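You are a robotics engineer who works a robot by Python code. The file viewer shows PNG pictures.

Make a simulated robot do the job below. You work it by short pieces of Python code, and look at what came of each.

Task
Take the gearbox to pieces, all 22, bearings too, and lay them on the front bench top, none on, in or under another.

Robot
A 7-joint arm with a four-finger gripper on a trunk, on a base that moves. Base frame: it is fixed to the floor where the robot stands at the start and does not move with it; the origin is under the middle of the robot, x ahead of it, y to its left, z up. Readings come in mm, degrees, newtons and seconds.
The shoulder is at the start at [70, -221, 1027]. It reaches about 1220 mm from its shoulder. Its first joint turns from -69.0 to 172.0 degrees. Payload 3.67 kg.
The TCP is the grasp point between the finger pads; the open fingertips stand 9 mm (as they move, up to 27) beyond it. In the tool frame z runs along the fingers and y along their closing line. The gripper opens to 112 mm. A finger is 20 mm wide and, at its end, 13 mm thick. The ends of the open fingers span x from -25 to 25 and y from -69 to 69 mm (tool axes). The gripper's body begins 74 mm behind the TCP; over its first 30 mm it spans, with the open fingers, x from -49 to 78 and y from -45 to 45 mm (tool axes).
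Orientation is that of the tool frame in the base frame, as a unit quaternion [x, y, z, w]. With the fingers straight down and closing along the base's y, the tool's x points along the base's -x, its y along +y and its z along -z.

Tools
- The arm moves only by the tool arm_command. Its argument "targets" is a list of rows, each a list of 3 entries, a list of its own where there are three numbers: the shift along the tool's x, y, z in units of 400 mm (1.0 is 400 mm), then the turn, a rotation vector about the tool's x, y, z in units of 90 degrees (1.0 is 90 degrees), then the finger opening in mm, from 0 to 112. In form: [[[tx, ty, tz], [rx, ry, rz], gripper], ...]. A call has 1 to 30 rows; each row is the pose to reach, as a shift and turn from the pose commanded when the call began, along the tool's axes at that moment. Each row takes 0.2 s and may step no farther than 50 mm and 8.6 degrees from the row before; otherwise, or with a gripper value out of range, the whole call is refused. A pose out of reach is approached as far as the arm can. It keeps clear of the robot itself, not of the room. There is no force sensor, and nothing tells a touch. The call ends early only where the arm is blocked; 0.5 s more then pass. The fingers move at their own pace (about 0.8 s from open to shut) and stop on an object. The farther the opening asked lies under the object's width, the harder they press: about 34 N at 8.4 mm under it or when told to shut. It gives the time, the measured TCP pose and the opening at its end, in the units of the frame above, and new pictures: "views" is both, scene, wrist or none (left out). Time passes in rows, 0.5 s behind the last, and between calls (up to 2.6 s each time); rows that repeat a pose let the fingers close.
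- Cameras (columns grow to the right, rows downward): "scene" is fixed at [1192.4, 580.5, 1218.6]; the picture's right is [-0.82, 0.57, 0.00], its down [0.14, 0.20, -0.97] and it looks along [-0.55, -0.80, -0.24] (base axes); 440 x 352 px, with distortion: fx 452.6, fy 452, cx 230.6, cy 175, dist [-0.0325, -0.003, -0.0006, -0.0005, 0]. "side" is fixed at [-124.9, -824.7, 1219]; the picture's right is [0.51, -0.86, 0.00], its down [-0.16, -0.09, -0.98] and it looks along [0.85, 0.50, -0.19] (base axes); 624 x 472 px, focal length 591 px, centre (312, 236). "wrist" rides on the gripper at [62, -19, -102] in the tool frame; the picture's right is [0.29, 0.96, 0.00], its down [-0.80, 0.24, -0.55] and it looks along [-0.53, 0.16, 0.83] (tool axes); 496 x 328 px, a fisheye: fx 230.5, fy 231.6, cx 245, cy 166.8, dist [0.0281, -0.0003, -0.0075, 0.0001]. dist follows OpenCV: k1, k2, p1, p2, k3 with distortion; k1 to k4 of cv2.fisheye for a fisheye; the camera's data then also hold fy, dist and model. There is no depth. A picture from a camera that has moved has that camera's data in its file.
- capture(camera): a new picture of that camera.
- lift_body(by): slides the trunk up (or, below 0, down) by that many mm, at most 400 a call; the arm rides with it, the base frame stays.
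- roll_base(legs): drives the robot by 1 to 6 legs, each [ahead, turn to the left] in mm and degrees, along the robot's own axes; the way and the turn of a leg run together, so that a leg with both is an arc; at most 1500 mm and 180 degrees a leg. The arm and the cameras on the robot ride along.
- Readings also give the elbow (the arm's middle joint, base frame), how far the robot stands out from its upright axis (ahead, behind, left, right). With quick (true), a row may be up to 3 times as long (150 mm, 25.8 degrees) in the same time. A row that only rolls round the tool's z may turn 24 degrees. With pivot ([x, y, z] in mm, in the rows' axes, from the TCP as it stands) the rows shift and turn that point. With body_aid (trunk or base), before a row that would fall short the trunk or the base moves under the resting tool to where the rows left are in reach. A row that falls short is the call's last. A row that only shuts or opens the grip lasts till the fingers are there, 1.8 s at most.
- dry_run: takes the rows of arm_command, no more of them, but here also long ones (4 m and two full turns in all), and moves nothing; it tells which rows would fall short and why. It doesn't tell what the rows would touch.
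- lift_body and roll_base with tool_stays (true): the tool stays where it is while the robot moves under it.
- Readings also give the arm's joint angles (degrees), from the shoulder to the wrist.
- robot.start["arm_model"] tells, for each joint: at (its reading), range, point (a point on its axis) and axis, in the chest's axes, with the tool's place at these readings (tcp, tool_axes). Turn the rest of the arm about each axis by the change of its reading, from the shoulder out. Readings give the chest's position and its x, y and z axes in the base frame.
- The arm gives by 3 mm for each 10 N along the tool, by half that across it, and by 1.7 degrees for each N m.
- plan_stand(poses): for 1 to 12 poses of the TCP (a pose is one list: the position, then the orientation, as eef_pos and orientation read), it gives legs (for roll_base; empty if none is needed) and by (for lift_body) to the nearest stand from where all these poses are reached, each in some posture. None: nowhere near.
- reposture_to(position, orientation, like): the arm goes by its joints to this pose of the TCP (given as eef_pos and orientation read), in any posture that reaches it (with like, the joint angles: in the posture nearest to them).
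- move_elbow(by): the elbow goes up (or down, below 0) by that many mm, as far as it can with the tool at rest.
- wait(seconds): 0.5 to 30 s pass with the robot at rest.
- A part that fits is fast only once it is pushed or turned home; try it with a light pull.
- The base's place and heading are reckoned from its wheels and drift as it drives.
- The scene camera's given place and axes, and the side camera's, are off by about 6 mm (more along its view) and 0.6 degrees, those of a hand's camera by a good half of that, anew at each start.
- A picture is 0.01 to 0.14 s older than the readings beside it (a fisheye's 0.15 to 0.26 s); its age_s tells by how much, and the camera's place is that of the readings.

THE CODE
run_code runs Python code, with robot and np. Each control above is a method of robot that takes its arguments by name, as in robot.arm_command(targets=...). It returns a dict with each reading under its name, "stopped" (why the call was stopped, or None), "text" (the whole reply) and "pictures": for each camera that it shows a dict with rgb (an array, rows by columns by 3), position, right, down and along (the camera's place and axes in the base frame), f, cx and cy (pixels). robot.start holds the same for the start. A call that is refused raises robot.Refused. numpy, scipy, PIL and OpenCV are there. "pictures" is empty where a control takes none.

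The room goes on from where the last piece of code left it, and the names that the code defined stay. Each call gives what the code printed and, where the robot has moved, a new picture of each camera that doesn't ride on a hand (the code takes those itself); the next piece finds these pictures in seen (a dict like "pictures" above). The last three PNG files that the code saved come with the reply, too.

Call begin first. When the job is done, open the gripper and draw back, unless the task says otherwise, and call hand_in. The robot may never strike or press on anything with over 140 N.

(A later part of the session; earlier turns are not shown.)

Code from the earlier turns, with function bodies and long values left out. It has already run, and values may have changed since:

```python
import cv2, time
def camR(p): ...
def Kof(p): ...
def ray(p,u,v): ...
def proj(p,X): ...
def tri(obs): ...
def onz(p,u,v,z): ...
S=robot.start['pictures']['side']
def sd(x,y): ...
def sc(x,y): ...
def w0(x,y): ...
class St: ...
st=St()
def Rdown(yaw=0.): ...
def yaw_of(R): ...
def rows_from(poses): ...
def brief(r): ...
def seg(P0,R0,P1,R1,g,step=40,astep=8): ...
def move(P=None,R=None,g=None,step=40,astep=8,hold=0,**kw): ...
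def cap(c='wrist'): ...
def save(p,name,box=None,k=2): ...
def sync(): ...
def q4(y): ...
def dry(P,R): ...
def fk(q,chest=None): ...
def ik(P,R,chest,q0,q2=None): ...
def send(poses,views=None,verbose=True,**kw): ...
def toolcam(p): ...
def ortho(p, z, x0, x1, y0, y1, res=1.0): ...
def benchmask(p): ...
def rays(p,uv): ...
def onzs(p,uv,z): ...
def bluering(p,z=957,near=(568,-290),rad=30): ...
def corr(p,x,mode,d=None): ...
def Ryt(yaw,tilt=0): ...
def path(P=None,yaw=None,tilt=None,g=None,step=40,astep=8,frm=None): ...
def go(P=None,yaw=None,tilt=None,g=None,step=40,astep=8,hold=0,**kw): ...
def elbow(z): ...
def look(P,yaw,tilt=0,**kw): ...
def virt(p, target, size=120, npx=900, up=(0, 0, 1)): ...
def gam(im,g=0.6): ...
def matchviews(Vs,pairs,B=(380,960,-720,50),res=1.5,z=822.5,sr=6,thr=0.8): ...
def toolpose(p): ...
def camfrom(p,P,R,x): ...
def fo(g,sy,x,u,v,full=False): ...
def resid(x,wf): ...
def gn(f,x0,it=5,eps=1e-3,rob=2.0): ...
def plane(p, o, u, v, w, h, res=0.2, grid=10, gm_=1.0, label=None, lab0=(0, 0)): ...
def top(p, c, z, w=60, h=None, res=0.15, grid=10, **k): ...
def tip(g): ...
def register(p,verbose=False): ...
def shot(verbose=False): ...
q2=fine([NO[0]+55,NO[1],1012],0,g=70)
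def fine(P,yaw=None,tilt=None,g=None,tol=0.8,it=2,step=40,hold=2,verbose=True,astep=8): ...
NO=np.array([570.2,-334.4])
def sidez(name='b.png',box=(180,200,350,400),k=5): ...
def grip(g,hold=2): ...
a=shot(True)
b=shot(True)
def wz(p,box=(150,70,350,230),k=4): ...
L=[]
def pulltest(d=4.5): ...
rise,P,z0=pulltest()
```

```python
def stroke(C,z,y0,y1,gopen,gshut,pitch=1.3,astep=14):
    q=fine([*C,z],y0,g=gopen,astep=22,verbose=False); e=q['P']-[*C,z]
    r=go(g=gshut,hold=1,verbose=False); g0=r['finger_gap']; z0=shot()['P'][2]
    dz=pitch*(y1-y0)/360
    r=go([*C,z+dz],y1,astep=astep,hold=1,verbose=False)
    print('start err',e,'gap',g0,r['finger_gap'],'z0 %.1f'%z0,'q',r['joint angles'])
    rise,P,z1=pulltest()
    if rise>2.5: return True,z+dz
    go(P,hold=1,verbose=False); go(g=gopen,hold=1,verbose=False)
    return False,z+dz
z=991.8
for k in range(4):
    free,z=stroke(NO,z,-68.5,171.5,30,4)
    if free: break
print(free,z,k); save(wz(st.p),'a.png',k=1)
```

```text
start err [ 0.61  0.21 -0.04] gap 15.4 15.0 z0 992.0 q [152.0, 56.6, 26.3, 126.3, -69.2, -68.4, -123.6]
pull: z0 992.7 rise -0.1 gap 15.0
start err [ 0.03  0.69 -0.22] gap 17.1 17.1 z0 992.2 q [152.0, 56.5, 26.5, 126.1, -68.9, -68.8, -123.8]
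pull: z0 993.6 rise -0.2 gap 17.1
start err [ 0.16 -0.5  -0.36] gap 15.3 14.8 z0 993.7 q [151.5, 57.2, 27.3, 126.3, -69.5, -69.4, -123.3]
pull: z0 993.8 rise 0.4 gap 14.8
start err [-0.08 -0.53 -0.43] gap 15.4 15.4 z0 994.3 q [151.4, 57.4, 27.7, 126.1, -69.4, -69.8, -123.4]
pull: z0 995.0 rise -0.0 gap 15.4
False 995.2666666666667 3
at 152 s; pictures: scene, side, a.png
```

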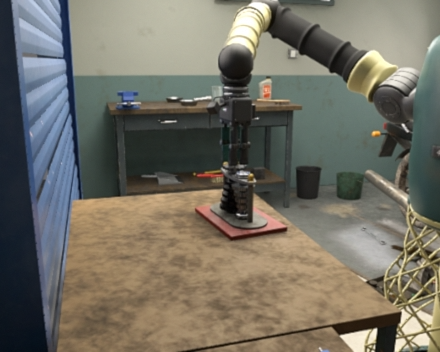

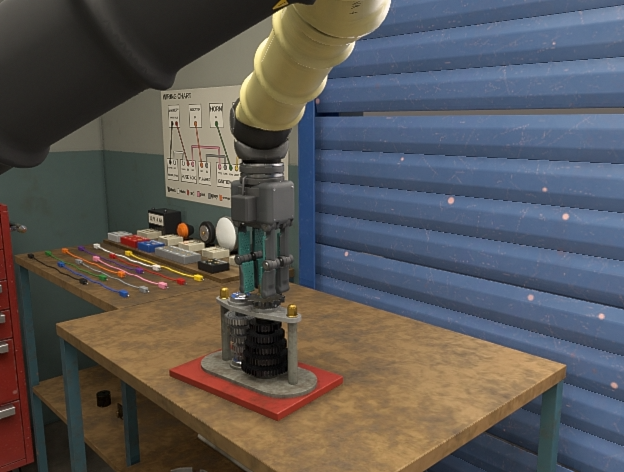

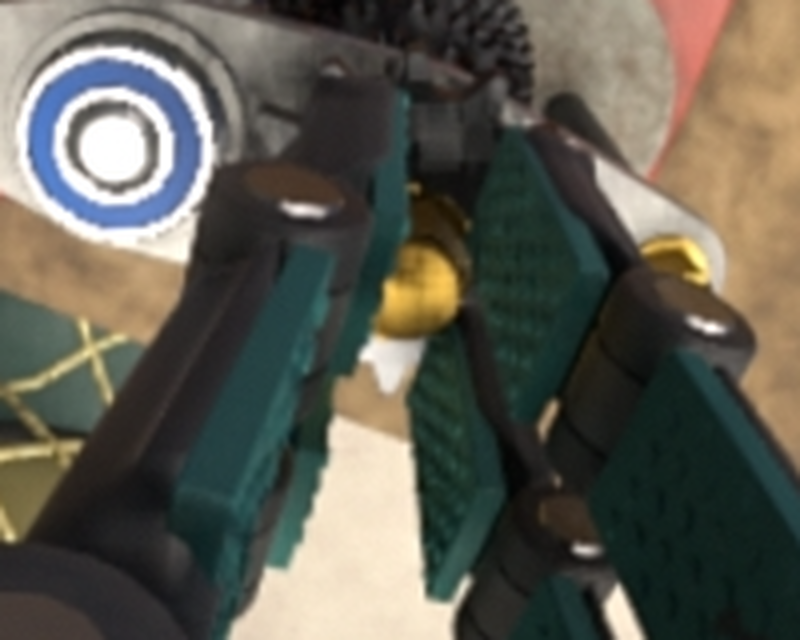

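```python
go([*NO,1030]); go(yaw=-8.5,astep=22,hold=1)
p=cap('side')
box=(235,275,300,325)
save(np.hstack([wz(S,box,12),wz(p,box,12)]),'a.png',k=1)
```

```text
t=152.3 pos=[569.7, -334.8, 1028.0] err=[-0.5 -0.4 -2. ] rerr=[-0.  -0.3 -0.1] yaw=171.4 gap=29.7 q=[153.9, 57.6, 28.9, 125.5, -66.7, -72.7, -124.3] stop=None
t=154.7 pos=[569.6, -335.7, 1030.2] err=[-0.6 -1.3  0.2] rerr=[ 0.1 -0.2  0. ] yaw=-8.5 gap=29.7 q=[165.0, 29.1, 2.9, 125.2, -41.0, -47.1, 34.0] stop=None
at 155 s; pictures: scene, side, a.png
```

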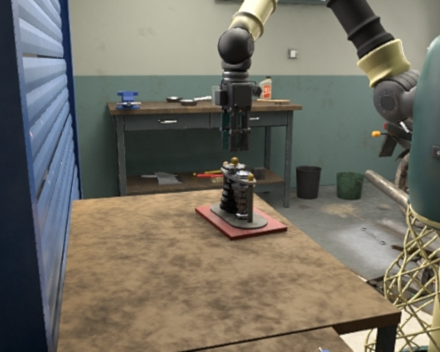

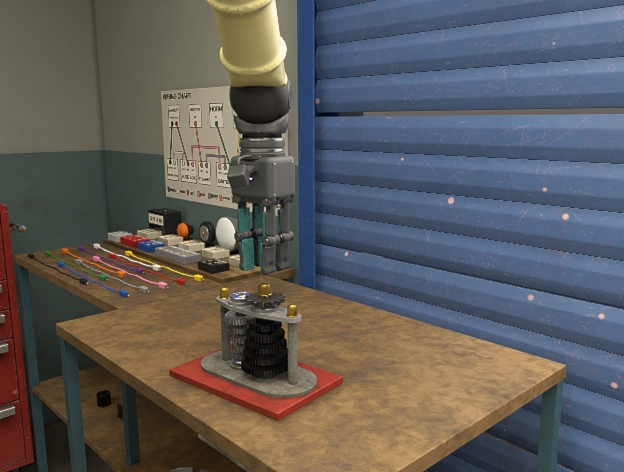

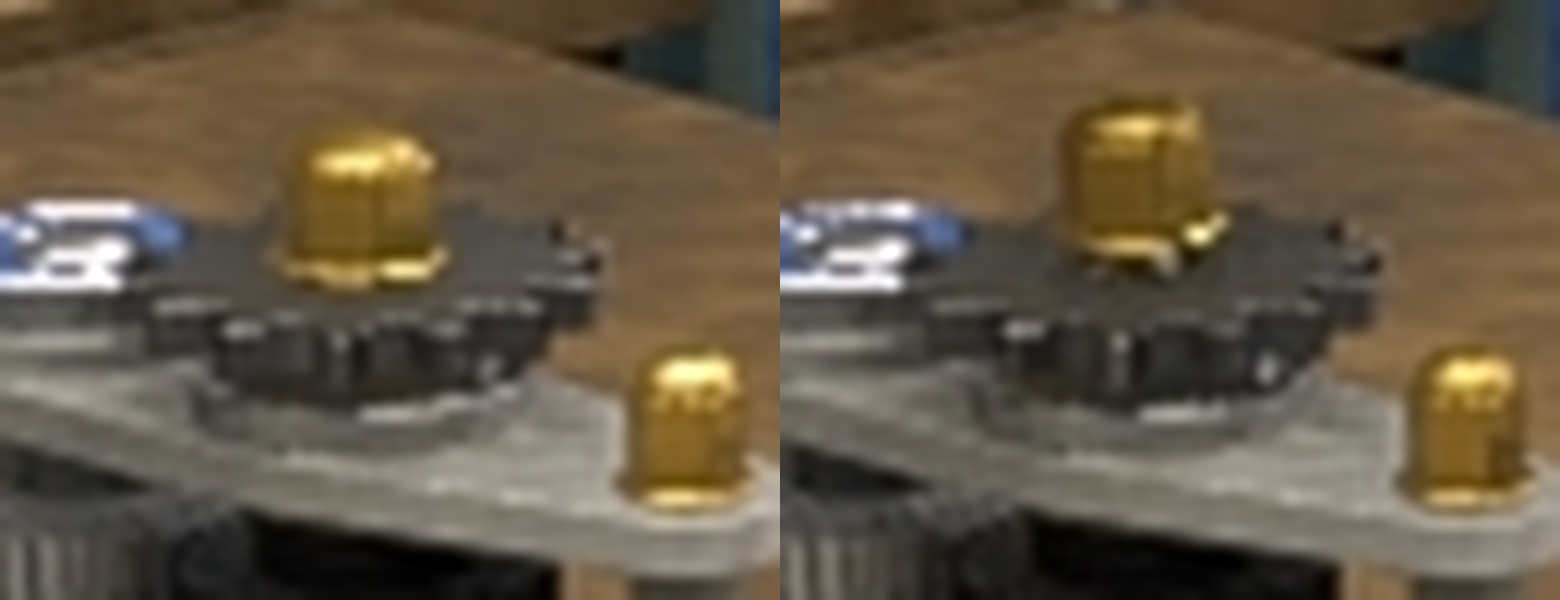

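```python
go(g=70,hold=1)
a=shot()
b=fine([NO[0]+50,NO[1],1020],-8.5,it=0)
c=fine([NO[0]-15,NO[1],1020],-8.5,it=0)
save(np.hstack([top(z_,NO,977,44,res=.08,grid=5) for z_ in (a,b,c)]),'a.png',k=1)
print(a['position'],b['position'],c['position'])
```

```text
t=155.4 pos=[568.4, -334.2, 1028.8] err=[-1.8  0.2 -1.2] rerr=[ 0.1 -0.2  0.1] yaw=-8.4 gap=69.5 q=[165.1, 29.1, 2.9, 125.3, -41.0, -47.0, 34.0] stop=None
  fine [ 1.1   0.69 -1.62] n 204 rot [0.09 0.01 0.04] gap 69.5
  fine [ 1.93  1.08 -0.43] n 124 rot [ 0.11 -0.48  0.14] gap 69.5
[ 508.16 -346.85 1129.82] [ 560.86 -347.17 1118.76] [ 495.86 -346.93 1119.43]
at 157 s; pictures: scene, side, a.png
```

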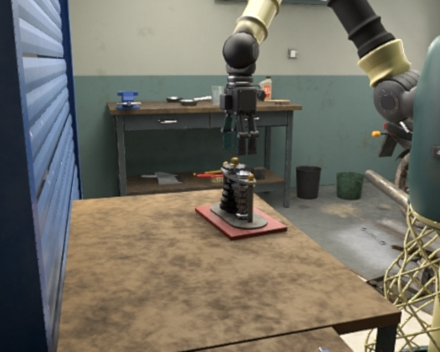

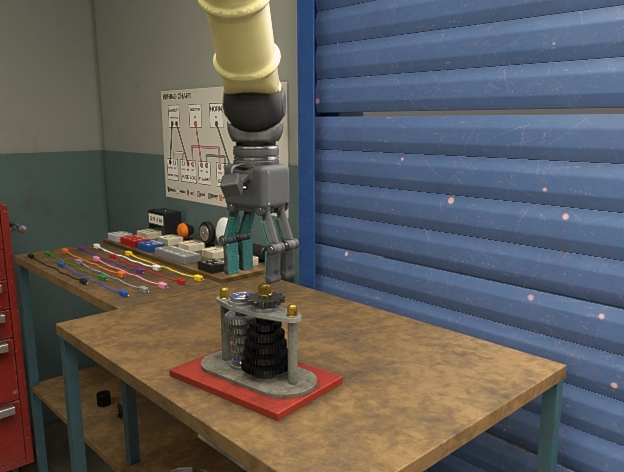

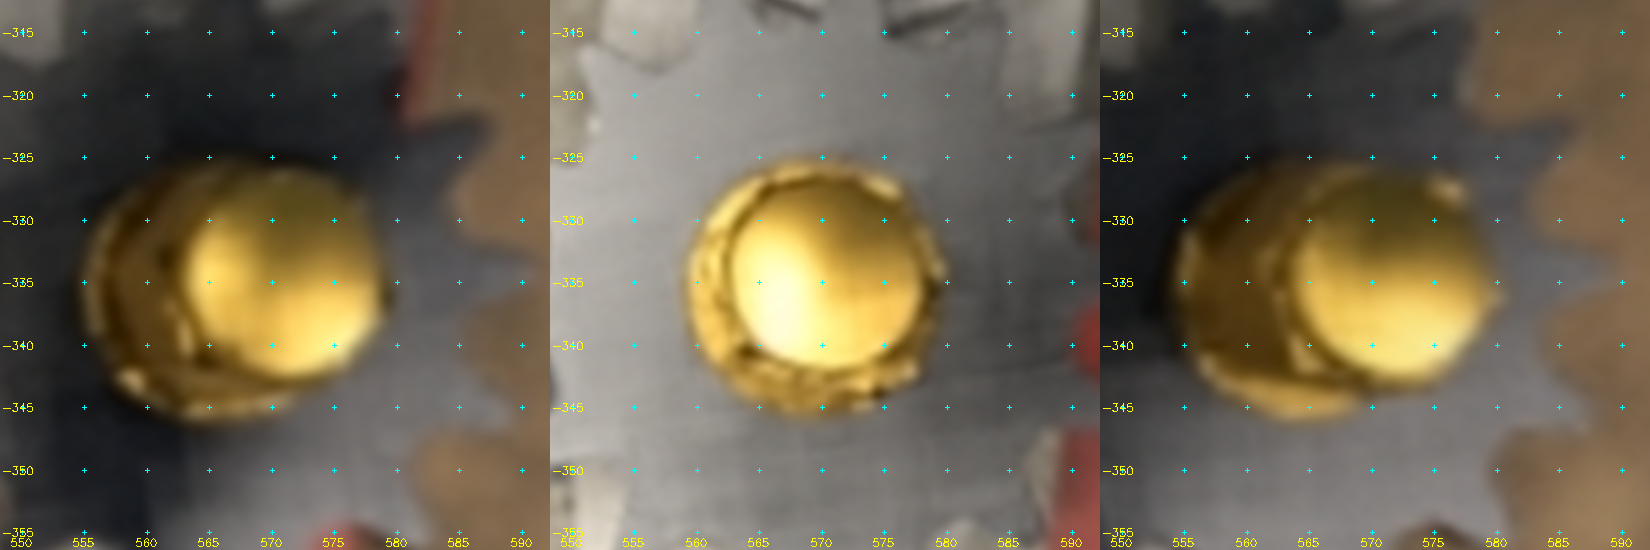

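```python
fine([*NO,1020],-68.5,g=30,it=1,verbose=False)
go([*NO,z],step=8,verbose=False)
for k in range(5):
    free,z=stroke(NO,z,-68.5,171.5,30,4)
    if free: break
print(free,z,k); save(wz(st.p),'a.png',k=1)
```

```text
start err [-0.74  0.35 -0.33] gap 14.7 14.0 z0 995.7 q [151.8, 56.9, 27.3, 126.0, -68.8, -69.5, -123.8]
pull: z0 996.0 rise 0.2 gap 14.0
start err [ 0.    0.06 -0.24] gap 14.0 14.0 z0 996.7 q [152.0, 57.2, 27.2, 126.3, -69.2, -69.4, -123.5]
pull: z0 996.0 rise 5.2 gap 14.0
True 997.0 1
at 177 s; pictures: scene, side, a.png
```

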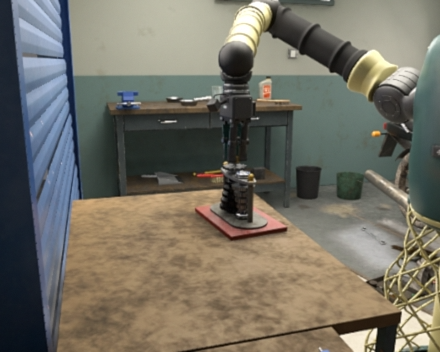

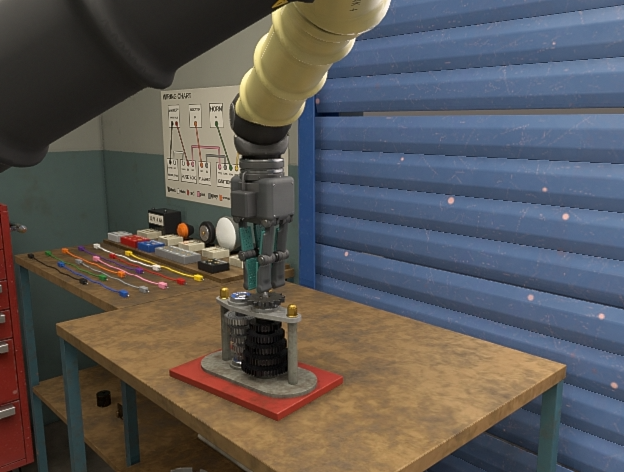

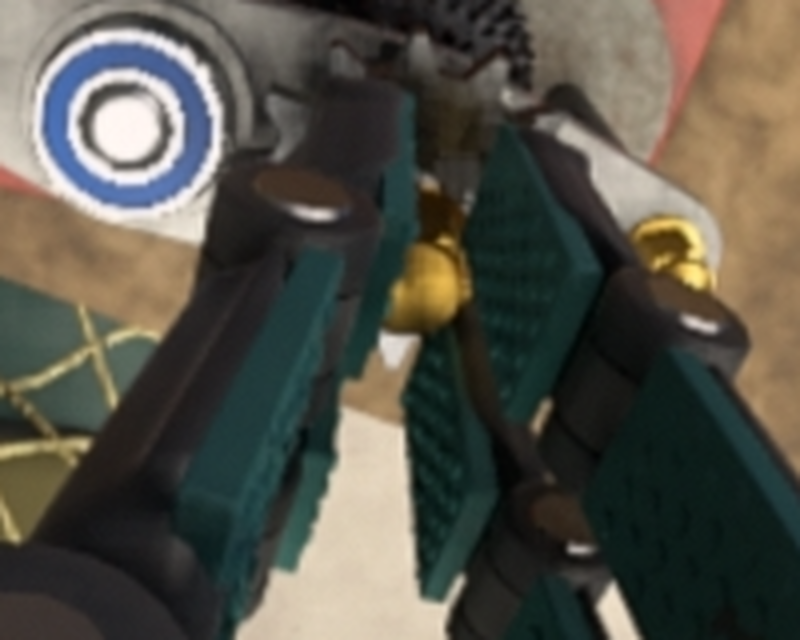

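```python
def uvp(u,v): return np.array([378,-555.])+u*np.array([.284,.959])+v*np.array([.959,-.284])
PL={}
def lift(dz,step=6): return go(st.pos+[0,0,dz],step=step,hold=1)
def carry(xy,yaw,zs=None):
    zs=zs or st.pos[2]
    if abs(yaw-st.yaw)>100: go(yaw=yaw+np.sign(st.yaw-yaw)*60,astep=16,verbose=False)
    go([xy[0],xy[1],zs],yaw,step=35,verbose=False)
def place(name,xy,zt,gopen,yaw=-16.5,zs=None,up=110):
    # zt: TCP height at which the part touches the bench
    carry(xy,yaw,zs)
    go([xy[0],xy[1],zt+40],step=35,verbose=False)
    q=fine([xy[0],xy[1],zt+8],step=12,it=0,verbose=False); e=q['P'][2]-(zt+8)
    st.pos[2]+=e
    r=go([xy[0],xy[1],zt-0.7],step=3,hold=2,verbose=False); q=shot(); print('down: over touch height %.1f gap %.1f n %d'%(q['P'][2]-zt,r['finger_gap'],q['nm']))
    st.pre=q
    g0=r['finger_gap']
    go(g=min(112,g0+4),hold=1,verbose=False); go(g=gopen,hold=1,verbose=False)
    go(st.pos+[0,0,30],step=10,verbose=False); go(st.pos+[0,0,up-30],hold=1,verbose=False)
    PL[name]=np.array(xy); q=shot(); return q
lift(20,5); a=shot(); lift(20,20)
print(st.last['finger_gap'])
q=place('bignut',uvp(270,420),850.2,34)
save(np.hstack([wz(a),wz(st.pre)]),'a.png',k=1); save(q,'b.png')
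```

```text
t=178.2 pos=[569.1, -335.3, 1021.7] err=[-1.1 -0.9  0.2] rerr=[-0.  -0.2  0. ] yaw=171.5 gap=14.0 q=[153.6, 57.5, 28.3, 125.6, -67.2, -71.8, -124.1] stop=None
t=179.0 pos=[571.1, -336.0, 1041.1] err=[ 0.9 -1.6 -0.4] rerr=[-0.  -0.2  0. ] yaw=171.5 gap=14.0 q=[155.0, 57.0, 29.0, 124.8, -65.3, -73.3, -124.8] stop=None
14.0
down: over touch height 0.0 gap 14.0 n 8
at 191 s; pictures: scene, side, a.png, b.png
```

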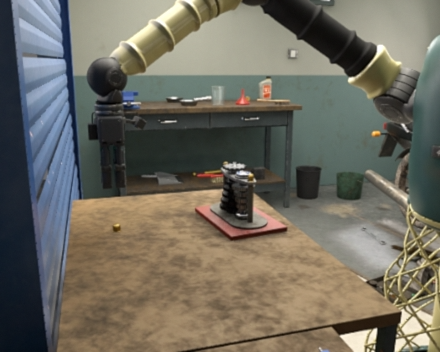

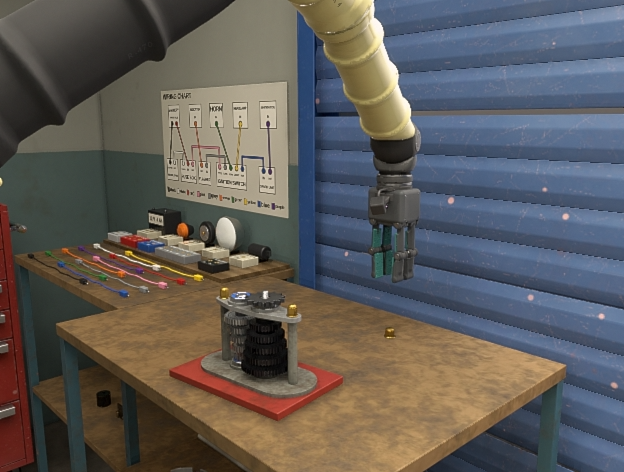

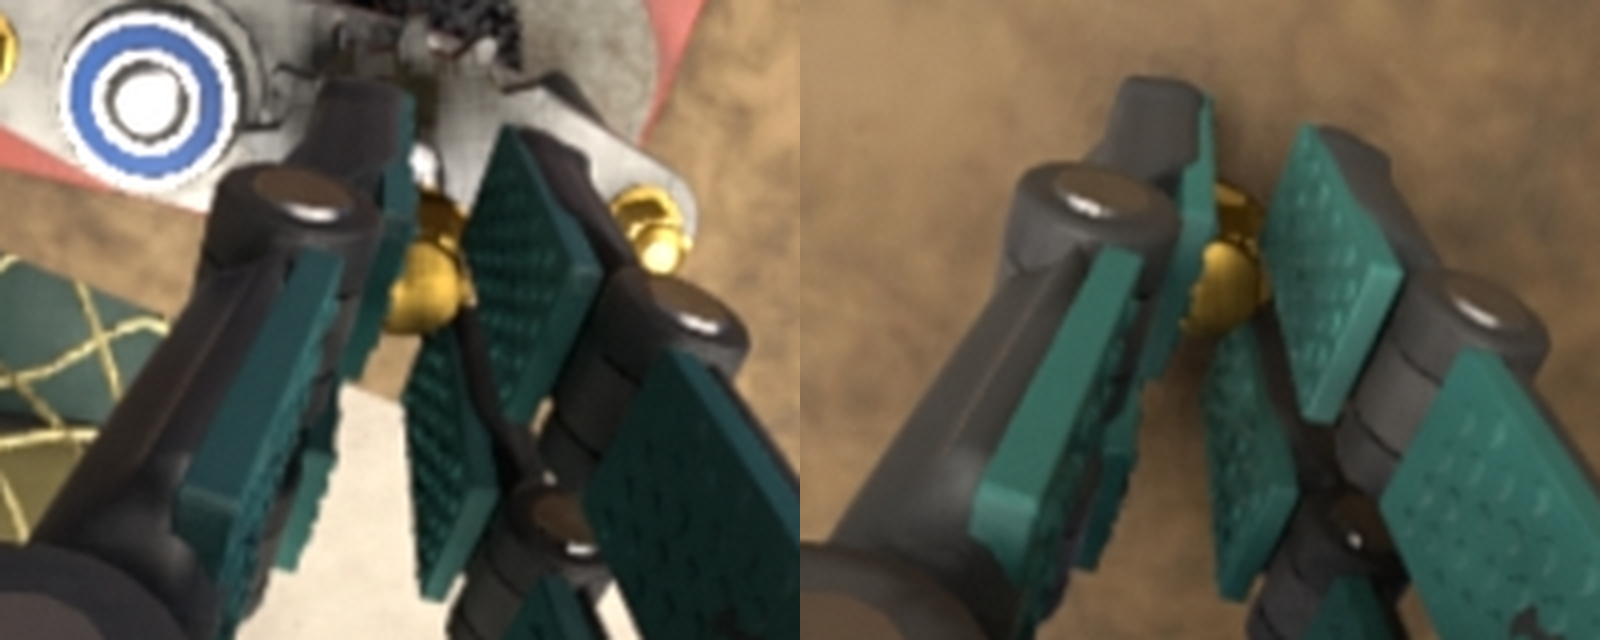

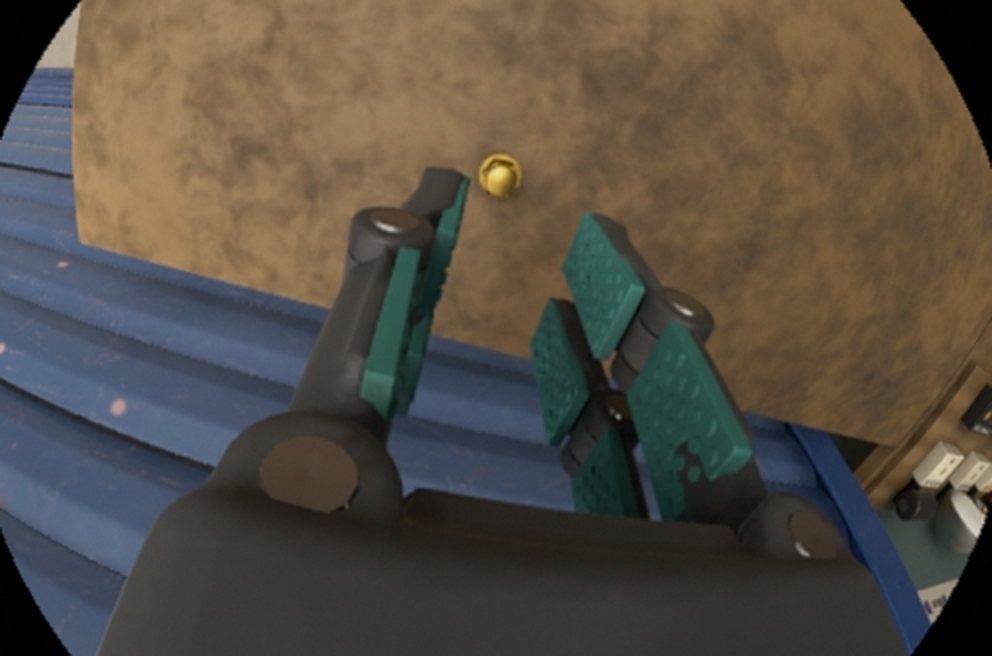

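```python
go(st.pos+[0,0,70],g=80,verbose=False)
q=fine([NO[0]+40,NO[1],1025],-8.5,it=0)
a=fine([*NO,1020],81.5,it=1)
save(np.hstack([top(q,NO,960.5,90,res=.12),top(a,NO,960.5,90,res=.12)]),'a.png',k=1)
sidez(box=(200,260,330,350),k=8)
```

```text
fine [0.74 0.26 0.92] n 218 rot [-0.17 -0.14  0.1 ] gap 79.6
  fine [-0.21 -1.02  1.6 ] n 54 rot [-0.12 -0.23  0.19] gap 79.6
  fine [0.12 0.03 1.29] n 55 rot [-0.08 -0.23  0.02] gap 79.6
at 198 s; pictures: scene, side, a.png, b.png
```

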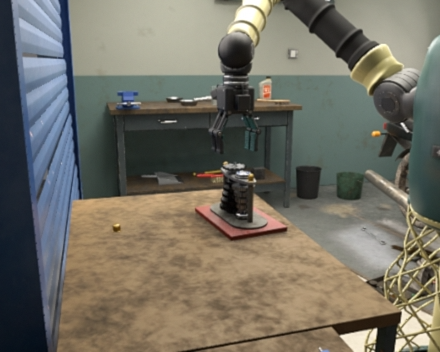

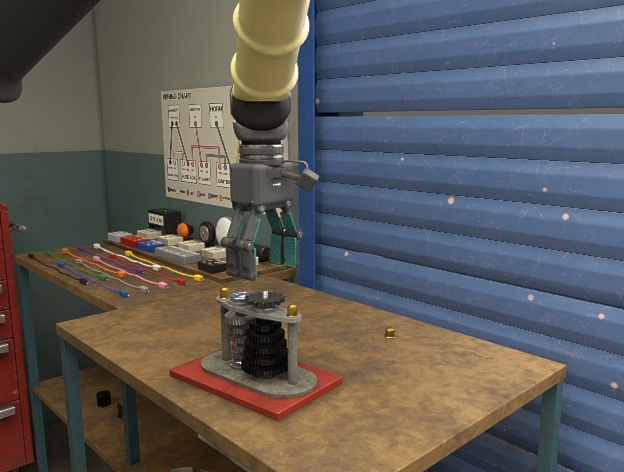

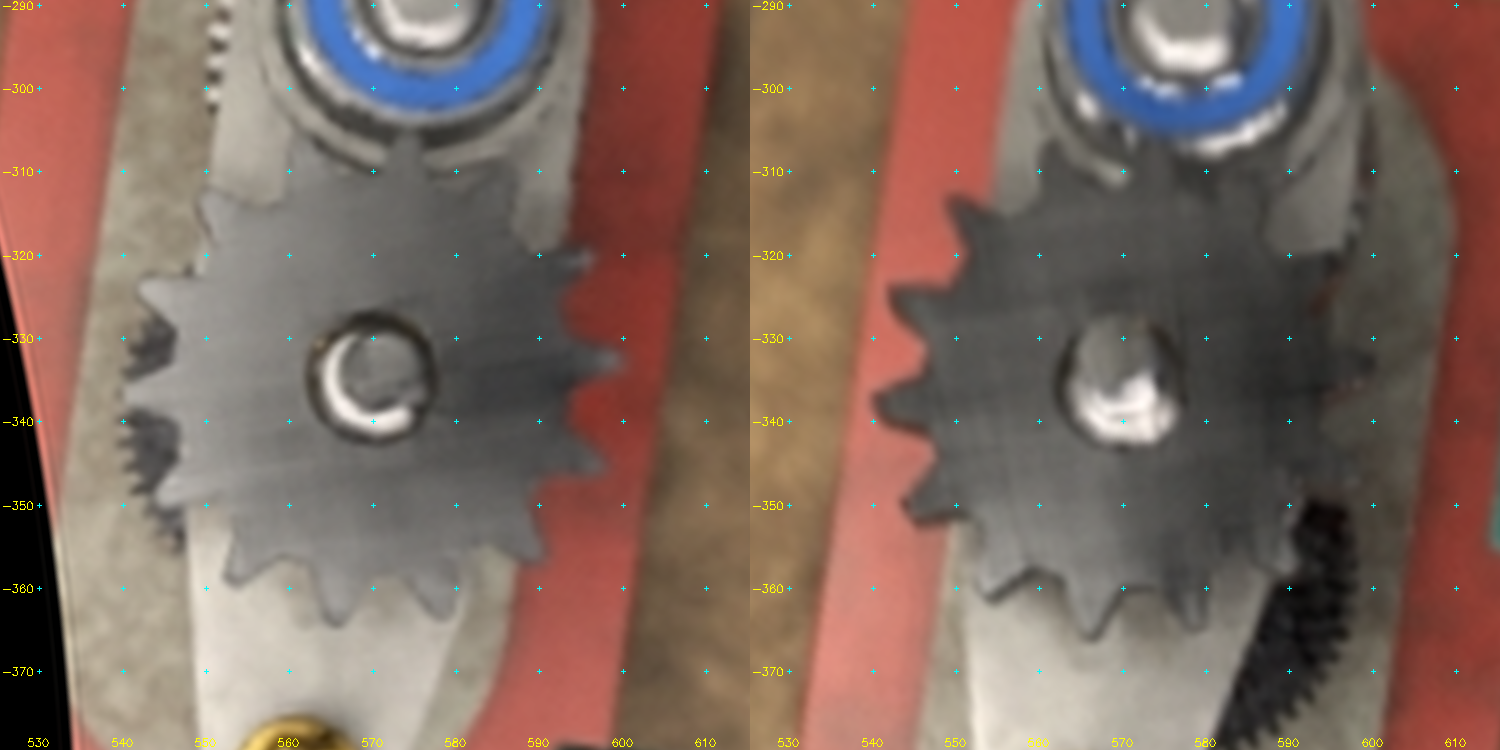

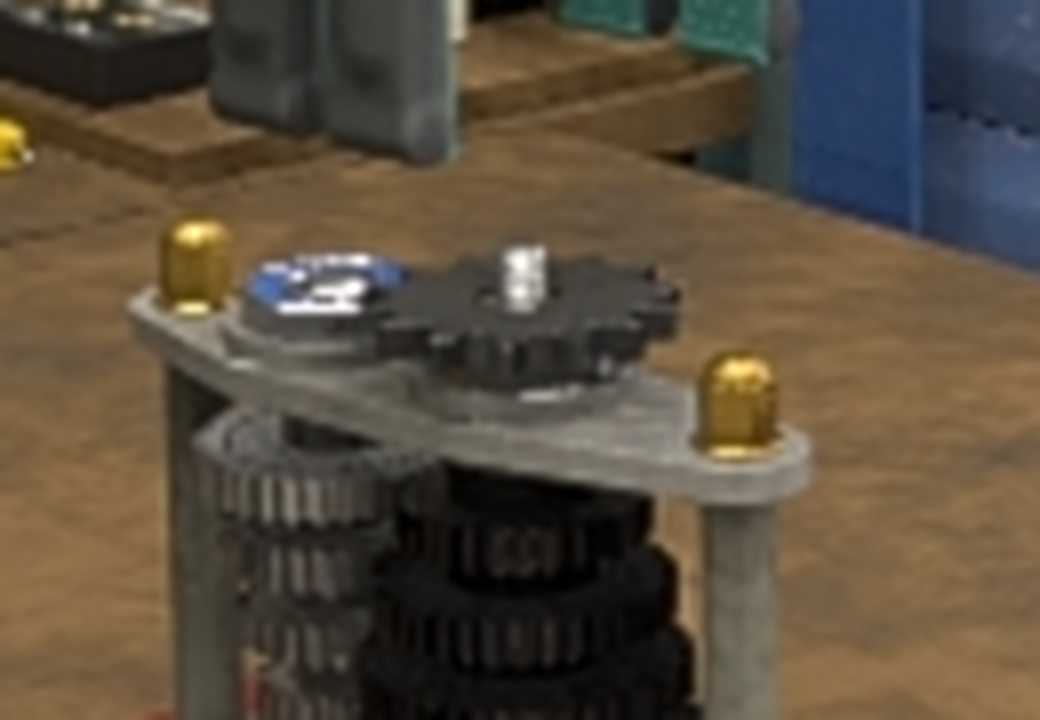

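```python
NO=np.array([570.1,-334.7])
def pick(C,ztip,w,yaw,gopen=None,zhover=None,squeeze=12,tol=0.7):
    gopen=gopen or w+14; zt=ztip+tip(w)
    if zhover: fine([*C,zhover],yaw,g=gopen,it=1,verbose=False)
    fine([*C,zt+14],yaw,g=gopen,it=1,step=15,verbose=False)
    q=fine([*C,zt],step=5,tol=tol,verbose=False); print('at',q['P'],'err',q['P']-[*C,zt],'n',q['nm']); st.a=q
    r=go(g=max(0,w-squeeze),hold=2,verbose=False); q=shot(); st.b=q; print('closed gap',r['finger_gap'],q['P']); st.zg=q['P'][2]
    return q
def trylift(d=6,step=2):
    z0=st.p['P'][2]; r=go(st.pos+[0,0,d],step=step,hold=2,verbose=False); q=shot(); print('lift',d,'rise %.1f'%(q['P'][2]-z0),q['P'],'gap',r['finger_gap']); return q
pick(NO,954.3,54,94,gopen=72)
q=trylift(6)
save(np.hstack([wz(z_,(110,50,390,230),2.4) for z_ in (st.a,q)]),'a.png',k=1); sidez(box=(200,260,330,350),k=8)
```

```text
at [ 569.47 -334.39  978.66] err [-0.63  0.31 -0.3 ] n 23
closed gap 54.7 [ 569.81 -334.42  977.91]
lift 6 rise 6.2 [ 569.25 -334.25  984.08] gap 54.7
at 204 s; pictures: scene, side, a.png, b.png
```

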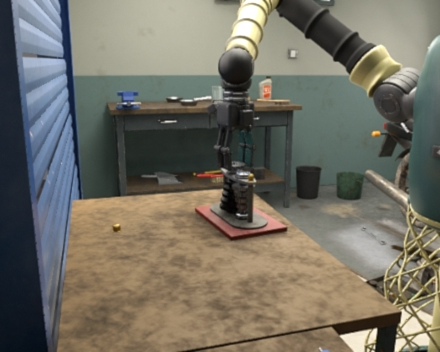

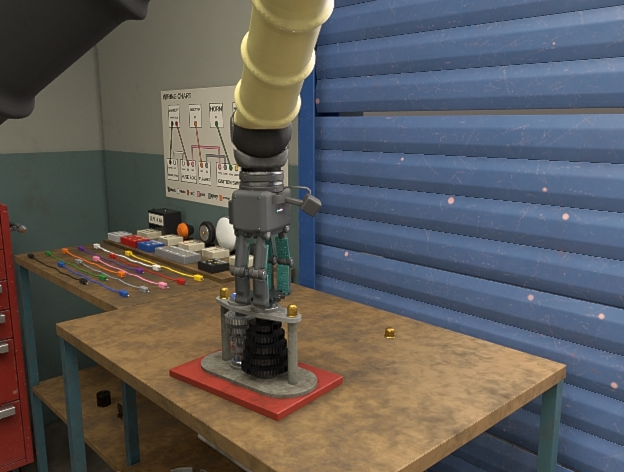

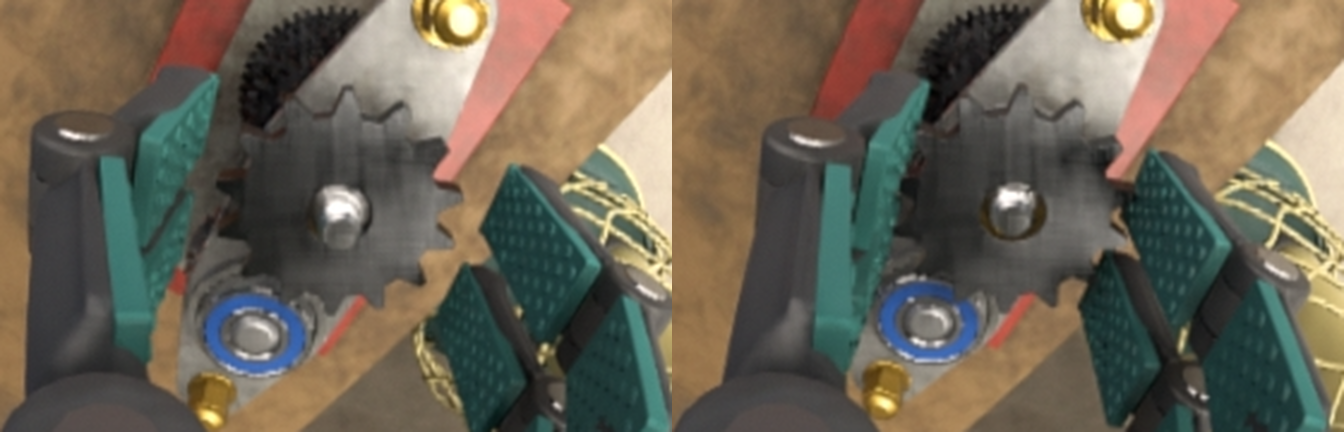

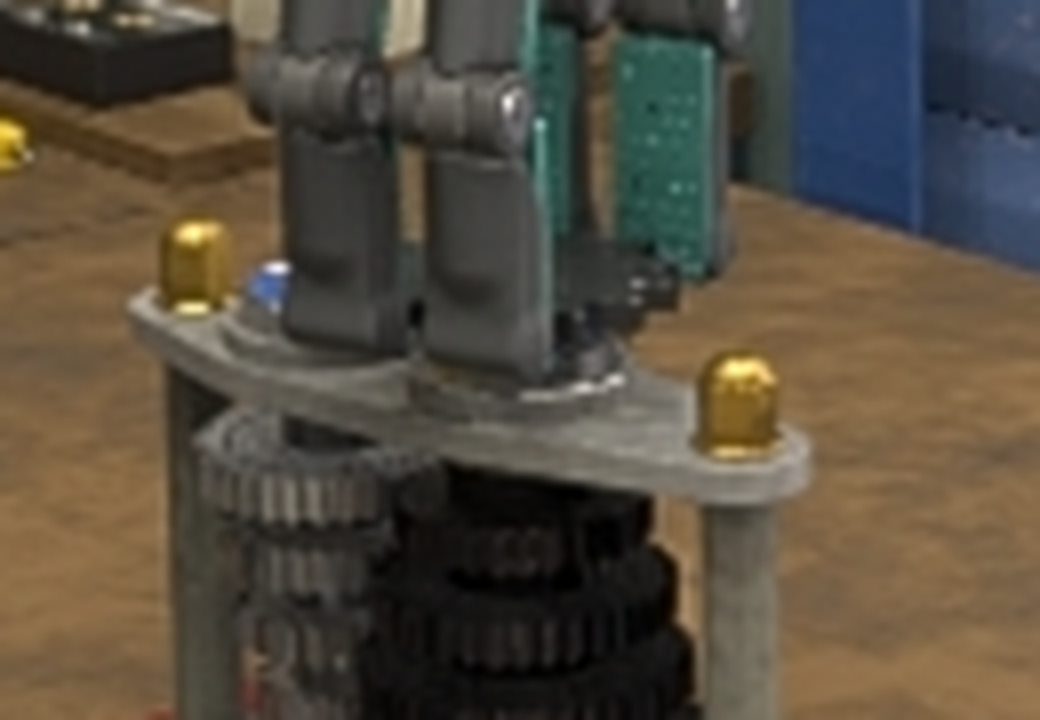

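```python
trylift(20,4); lift(30,15)
q=place('sprocket',uvp(480,405),844.5,72)
save(q,'a.png')
go(st.pos+[0,0,70],g=60,verbose=False)
q=fine([NO[0]+40,NO[1]+25,1015],-8.5,it=0)
a=fine([NO[0],NO[1]+25,1015],81.5,it=0)
save(np.hstack([top(z_,(573,-310),953.3,80,110,res=.12) for z_ in (q,a)]),'b.png',k=1)
sidez('c.png',box=(200,260,330,350),k=8)
```

```text
lift 20 rise 20.3 [ 569.53 -333.7  1004.38] gap 54.7
t=206.3 pos=[570.6, -334.4, 1034.9] err=[ 0.5  0.3 -0.1] rerr=[ 0.1 -0.1 -0.1] yaw=93.9 gap=54.7 q=[160.9, 48.2, 17.9, 125.0, -59.2, -63.9, -52.4] stop=None
down: over touch height 1.4 gap 54.7 n 7
  fine [ 1.52  4.36 -0.31] n 164 rot [-0.28 -0.3  -0.23] gap 59.6
  fine [-0.74 -0.06  1.38] n 49 rot [-0.16 -0.25 -0.29] gap 59.6
at 224 s; pictures: scene, side, a.png, b.png, c.png
```

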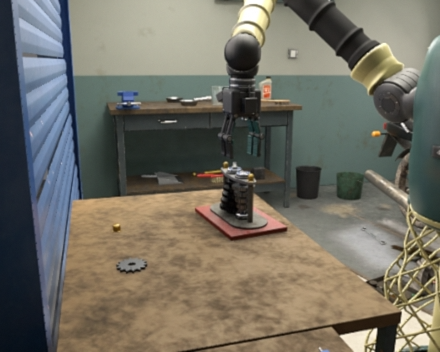

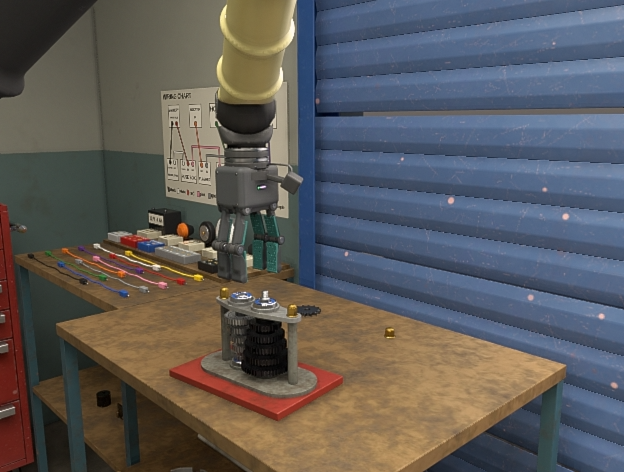

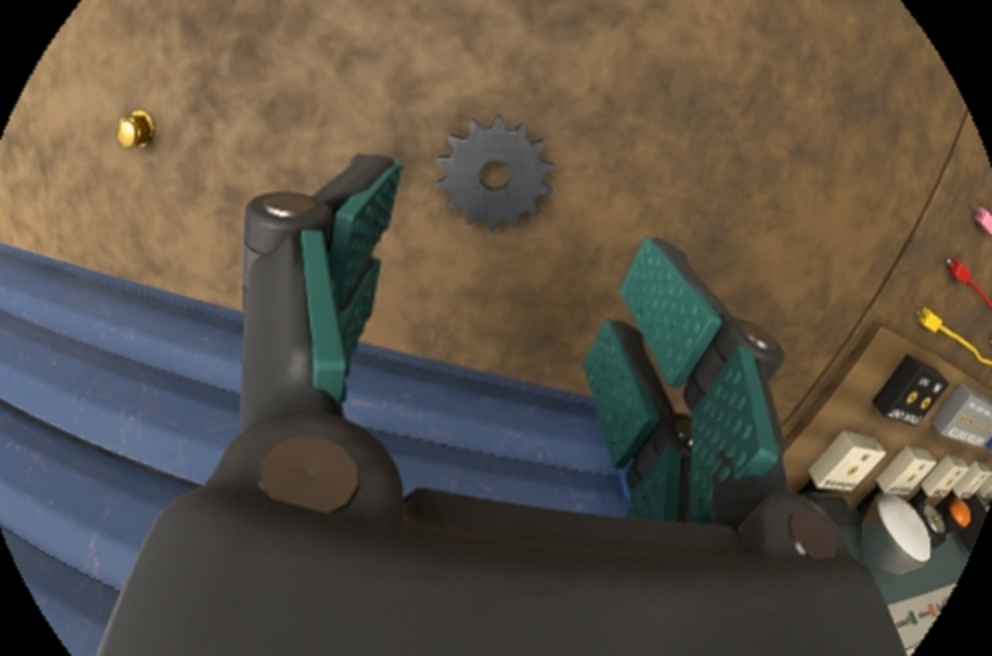

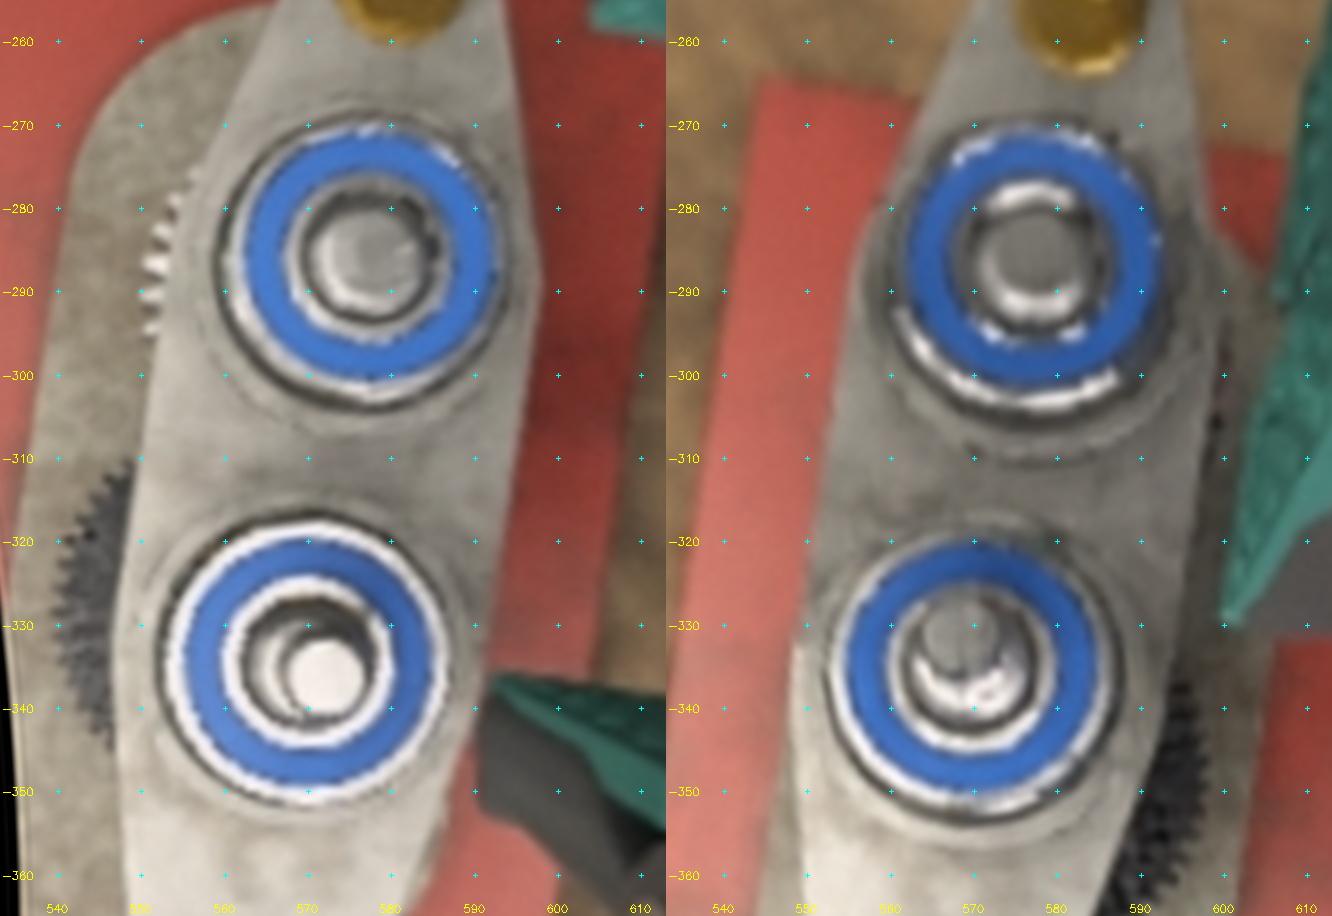

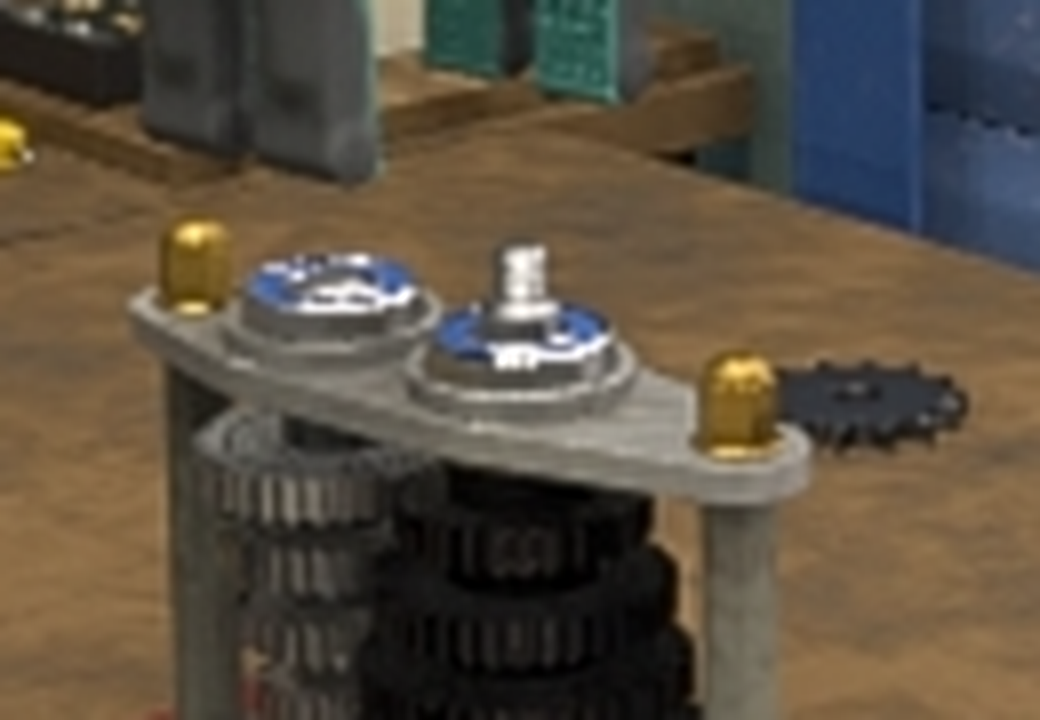

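```python
NO=np.array([569.9,-334.7]); NI=np.array([577.3,-286.0])
pick(NO,948.5,33.5,81.5,gopen=46,zhover=1008)
q=trylift(5)
save(np.hstack([wz(z_,(110,50,390,230),2.4) for z_ in (st.a,q)]),'a.png',k=1); sidez(box=(200,260,330,350),k=8)
```

```text
at [ 570.24 -334.79  975.37] err [ 0.34 -0.09  0.55] n 13
closed gap 33.1 [ 569.73 -334.57  975.33]
lift 5 rise 4.6 [ 569.94 -334.62  979.94] gap 33.1
at 231 s; pictures: scene, side, a.png, b.png
```

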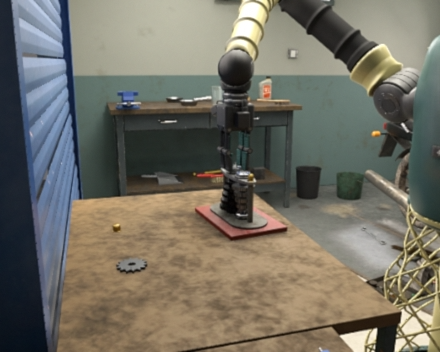

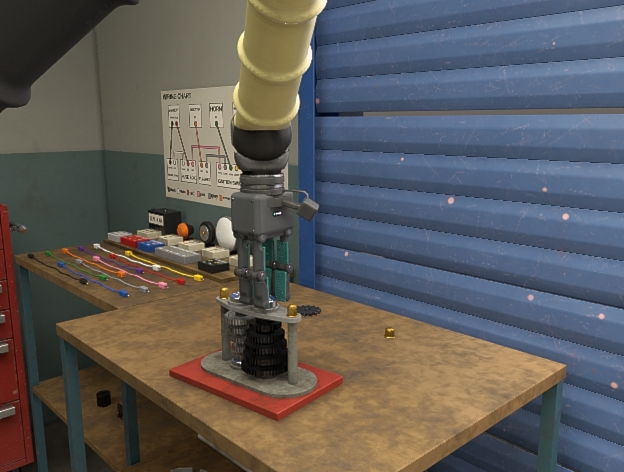

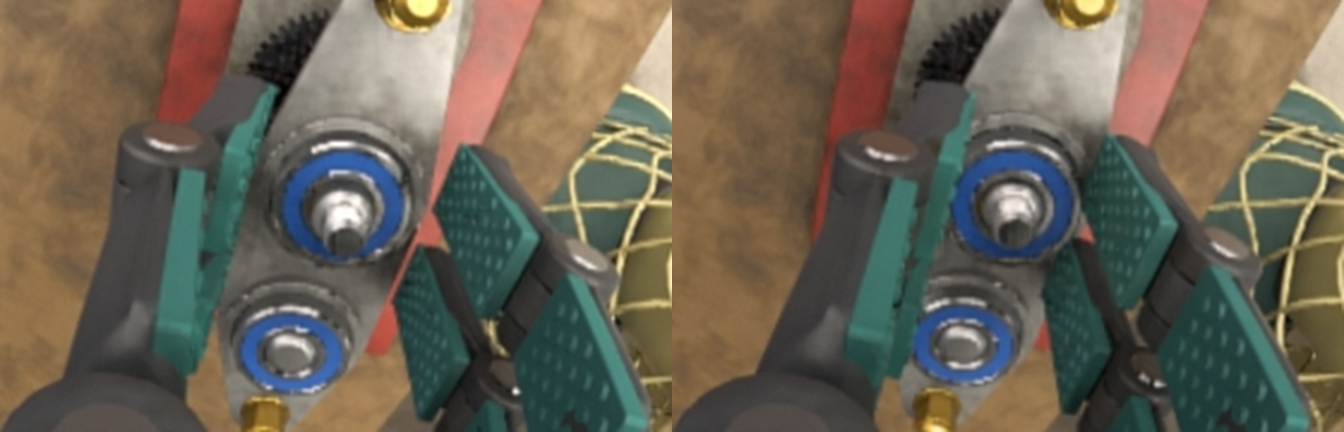

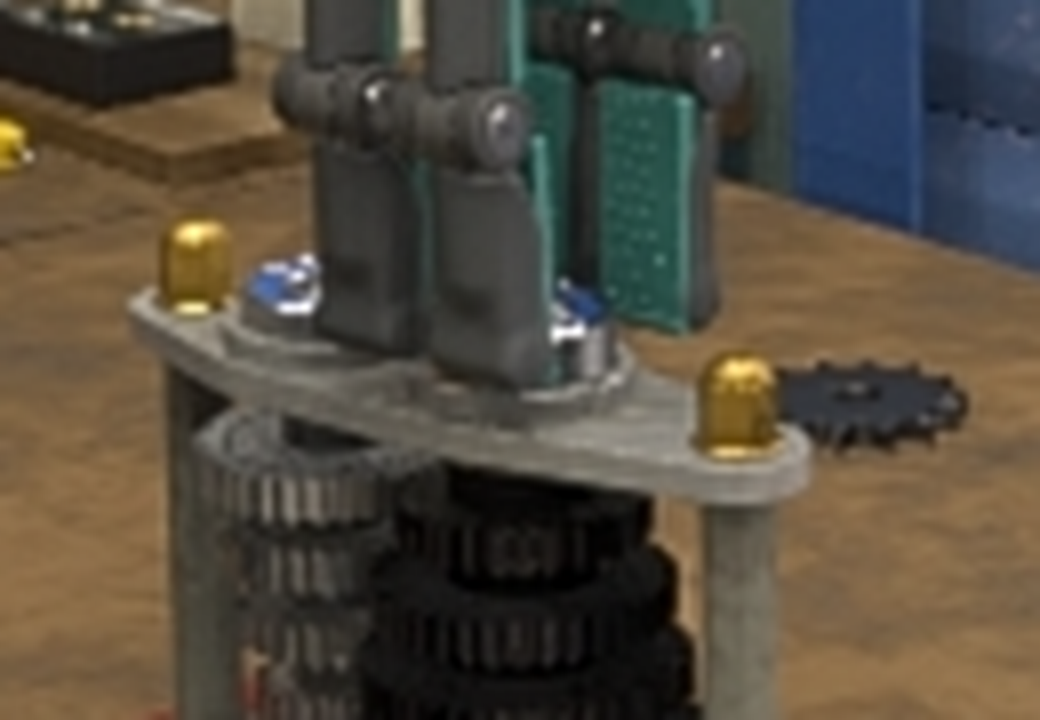

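```python
trylift(12,2); q=trylift(18,4); lift(25,15); a=shot(); sidez('c.png',box=(200,220,330,350),k=7)
q=place('bearing1',uvp(570,400),852.4,50)
save(np.hstack([wz(a,(110,50,390,230),2.4),wz(st.pre,(110,50,390,230),2.4)]),'a.png',k=1);save(q,'b.png')
```

```text
lift 12 rise 12.3 [ 570.26 -334.96  992.19] gap 33.1
lift 18 rise 17.9 [ 569.82 -336.01 1010.05] gap 33.1
t=234.7 pos=[570.9, -335.6, 1035.0] err=[ 1.  -0.9  0.2] rerr=[-0.  -0.2  0.2] yaw=81.7 gap=33.1 q=[161.8, 45.8, 15.5, 124.7, -57.3, -61.6, -41.8] stop=None
down: over touch height -0.2 gap 33.1 n 10
at 247 s; pictures: scene, side, c.png, a.png, b.png
```

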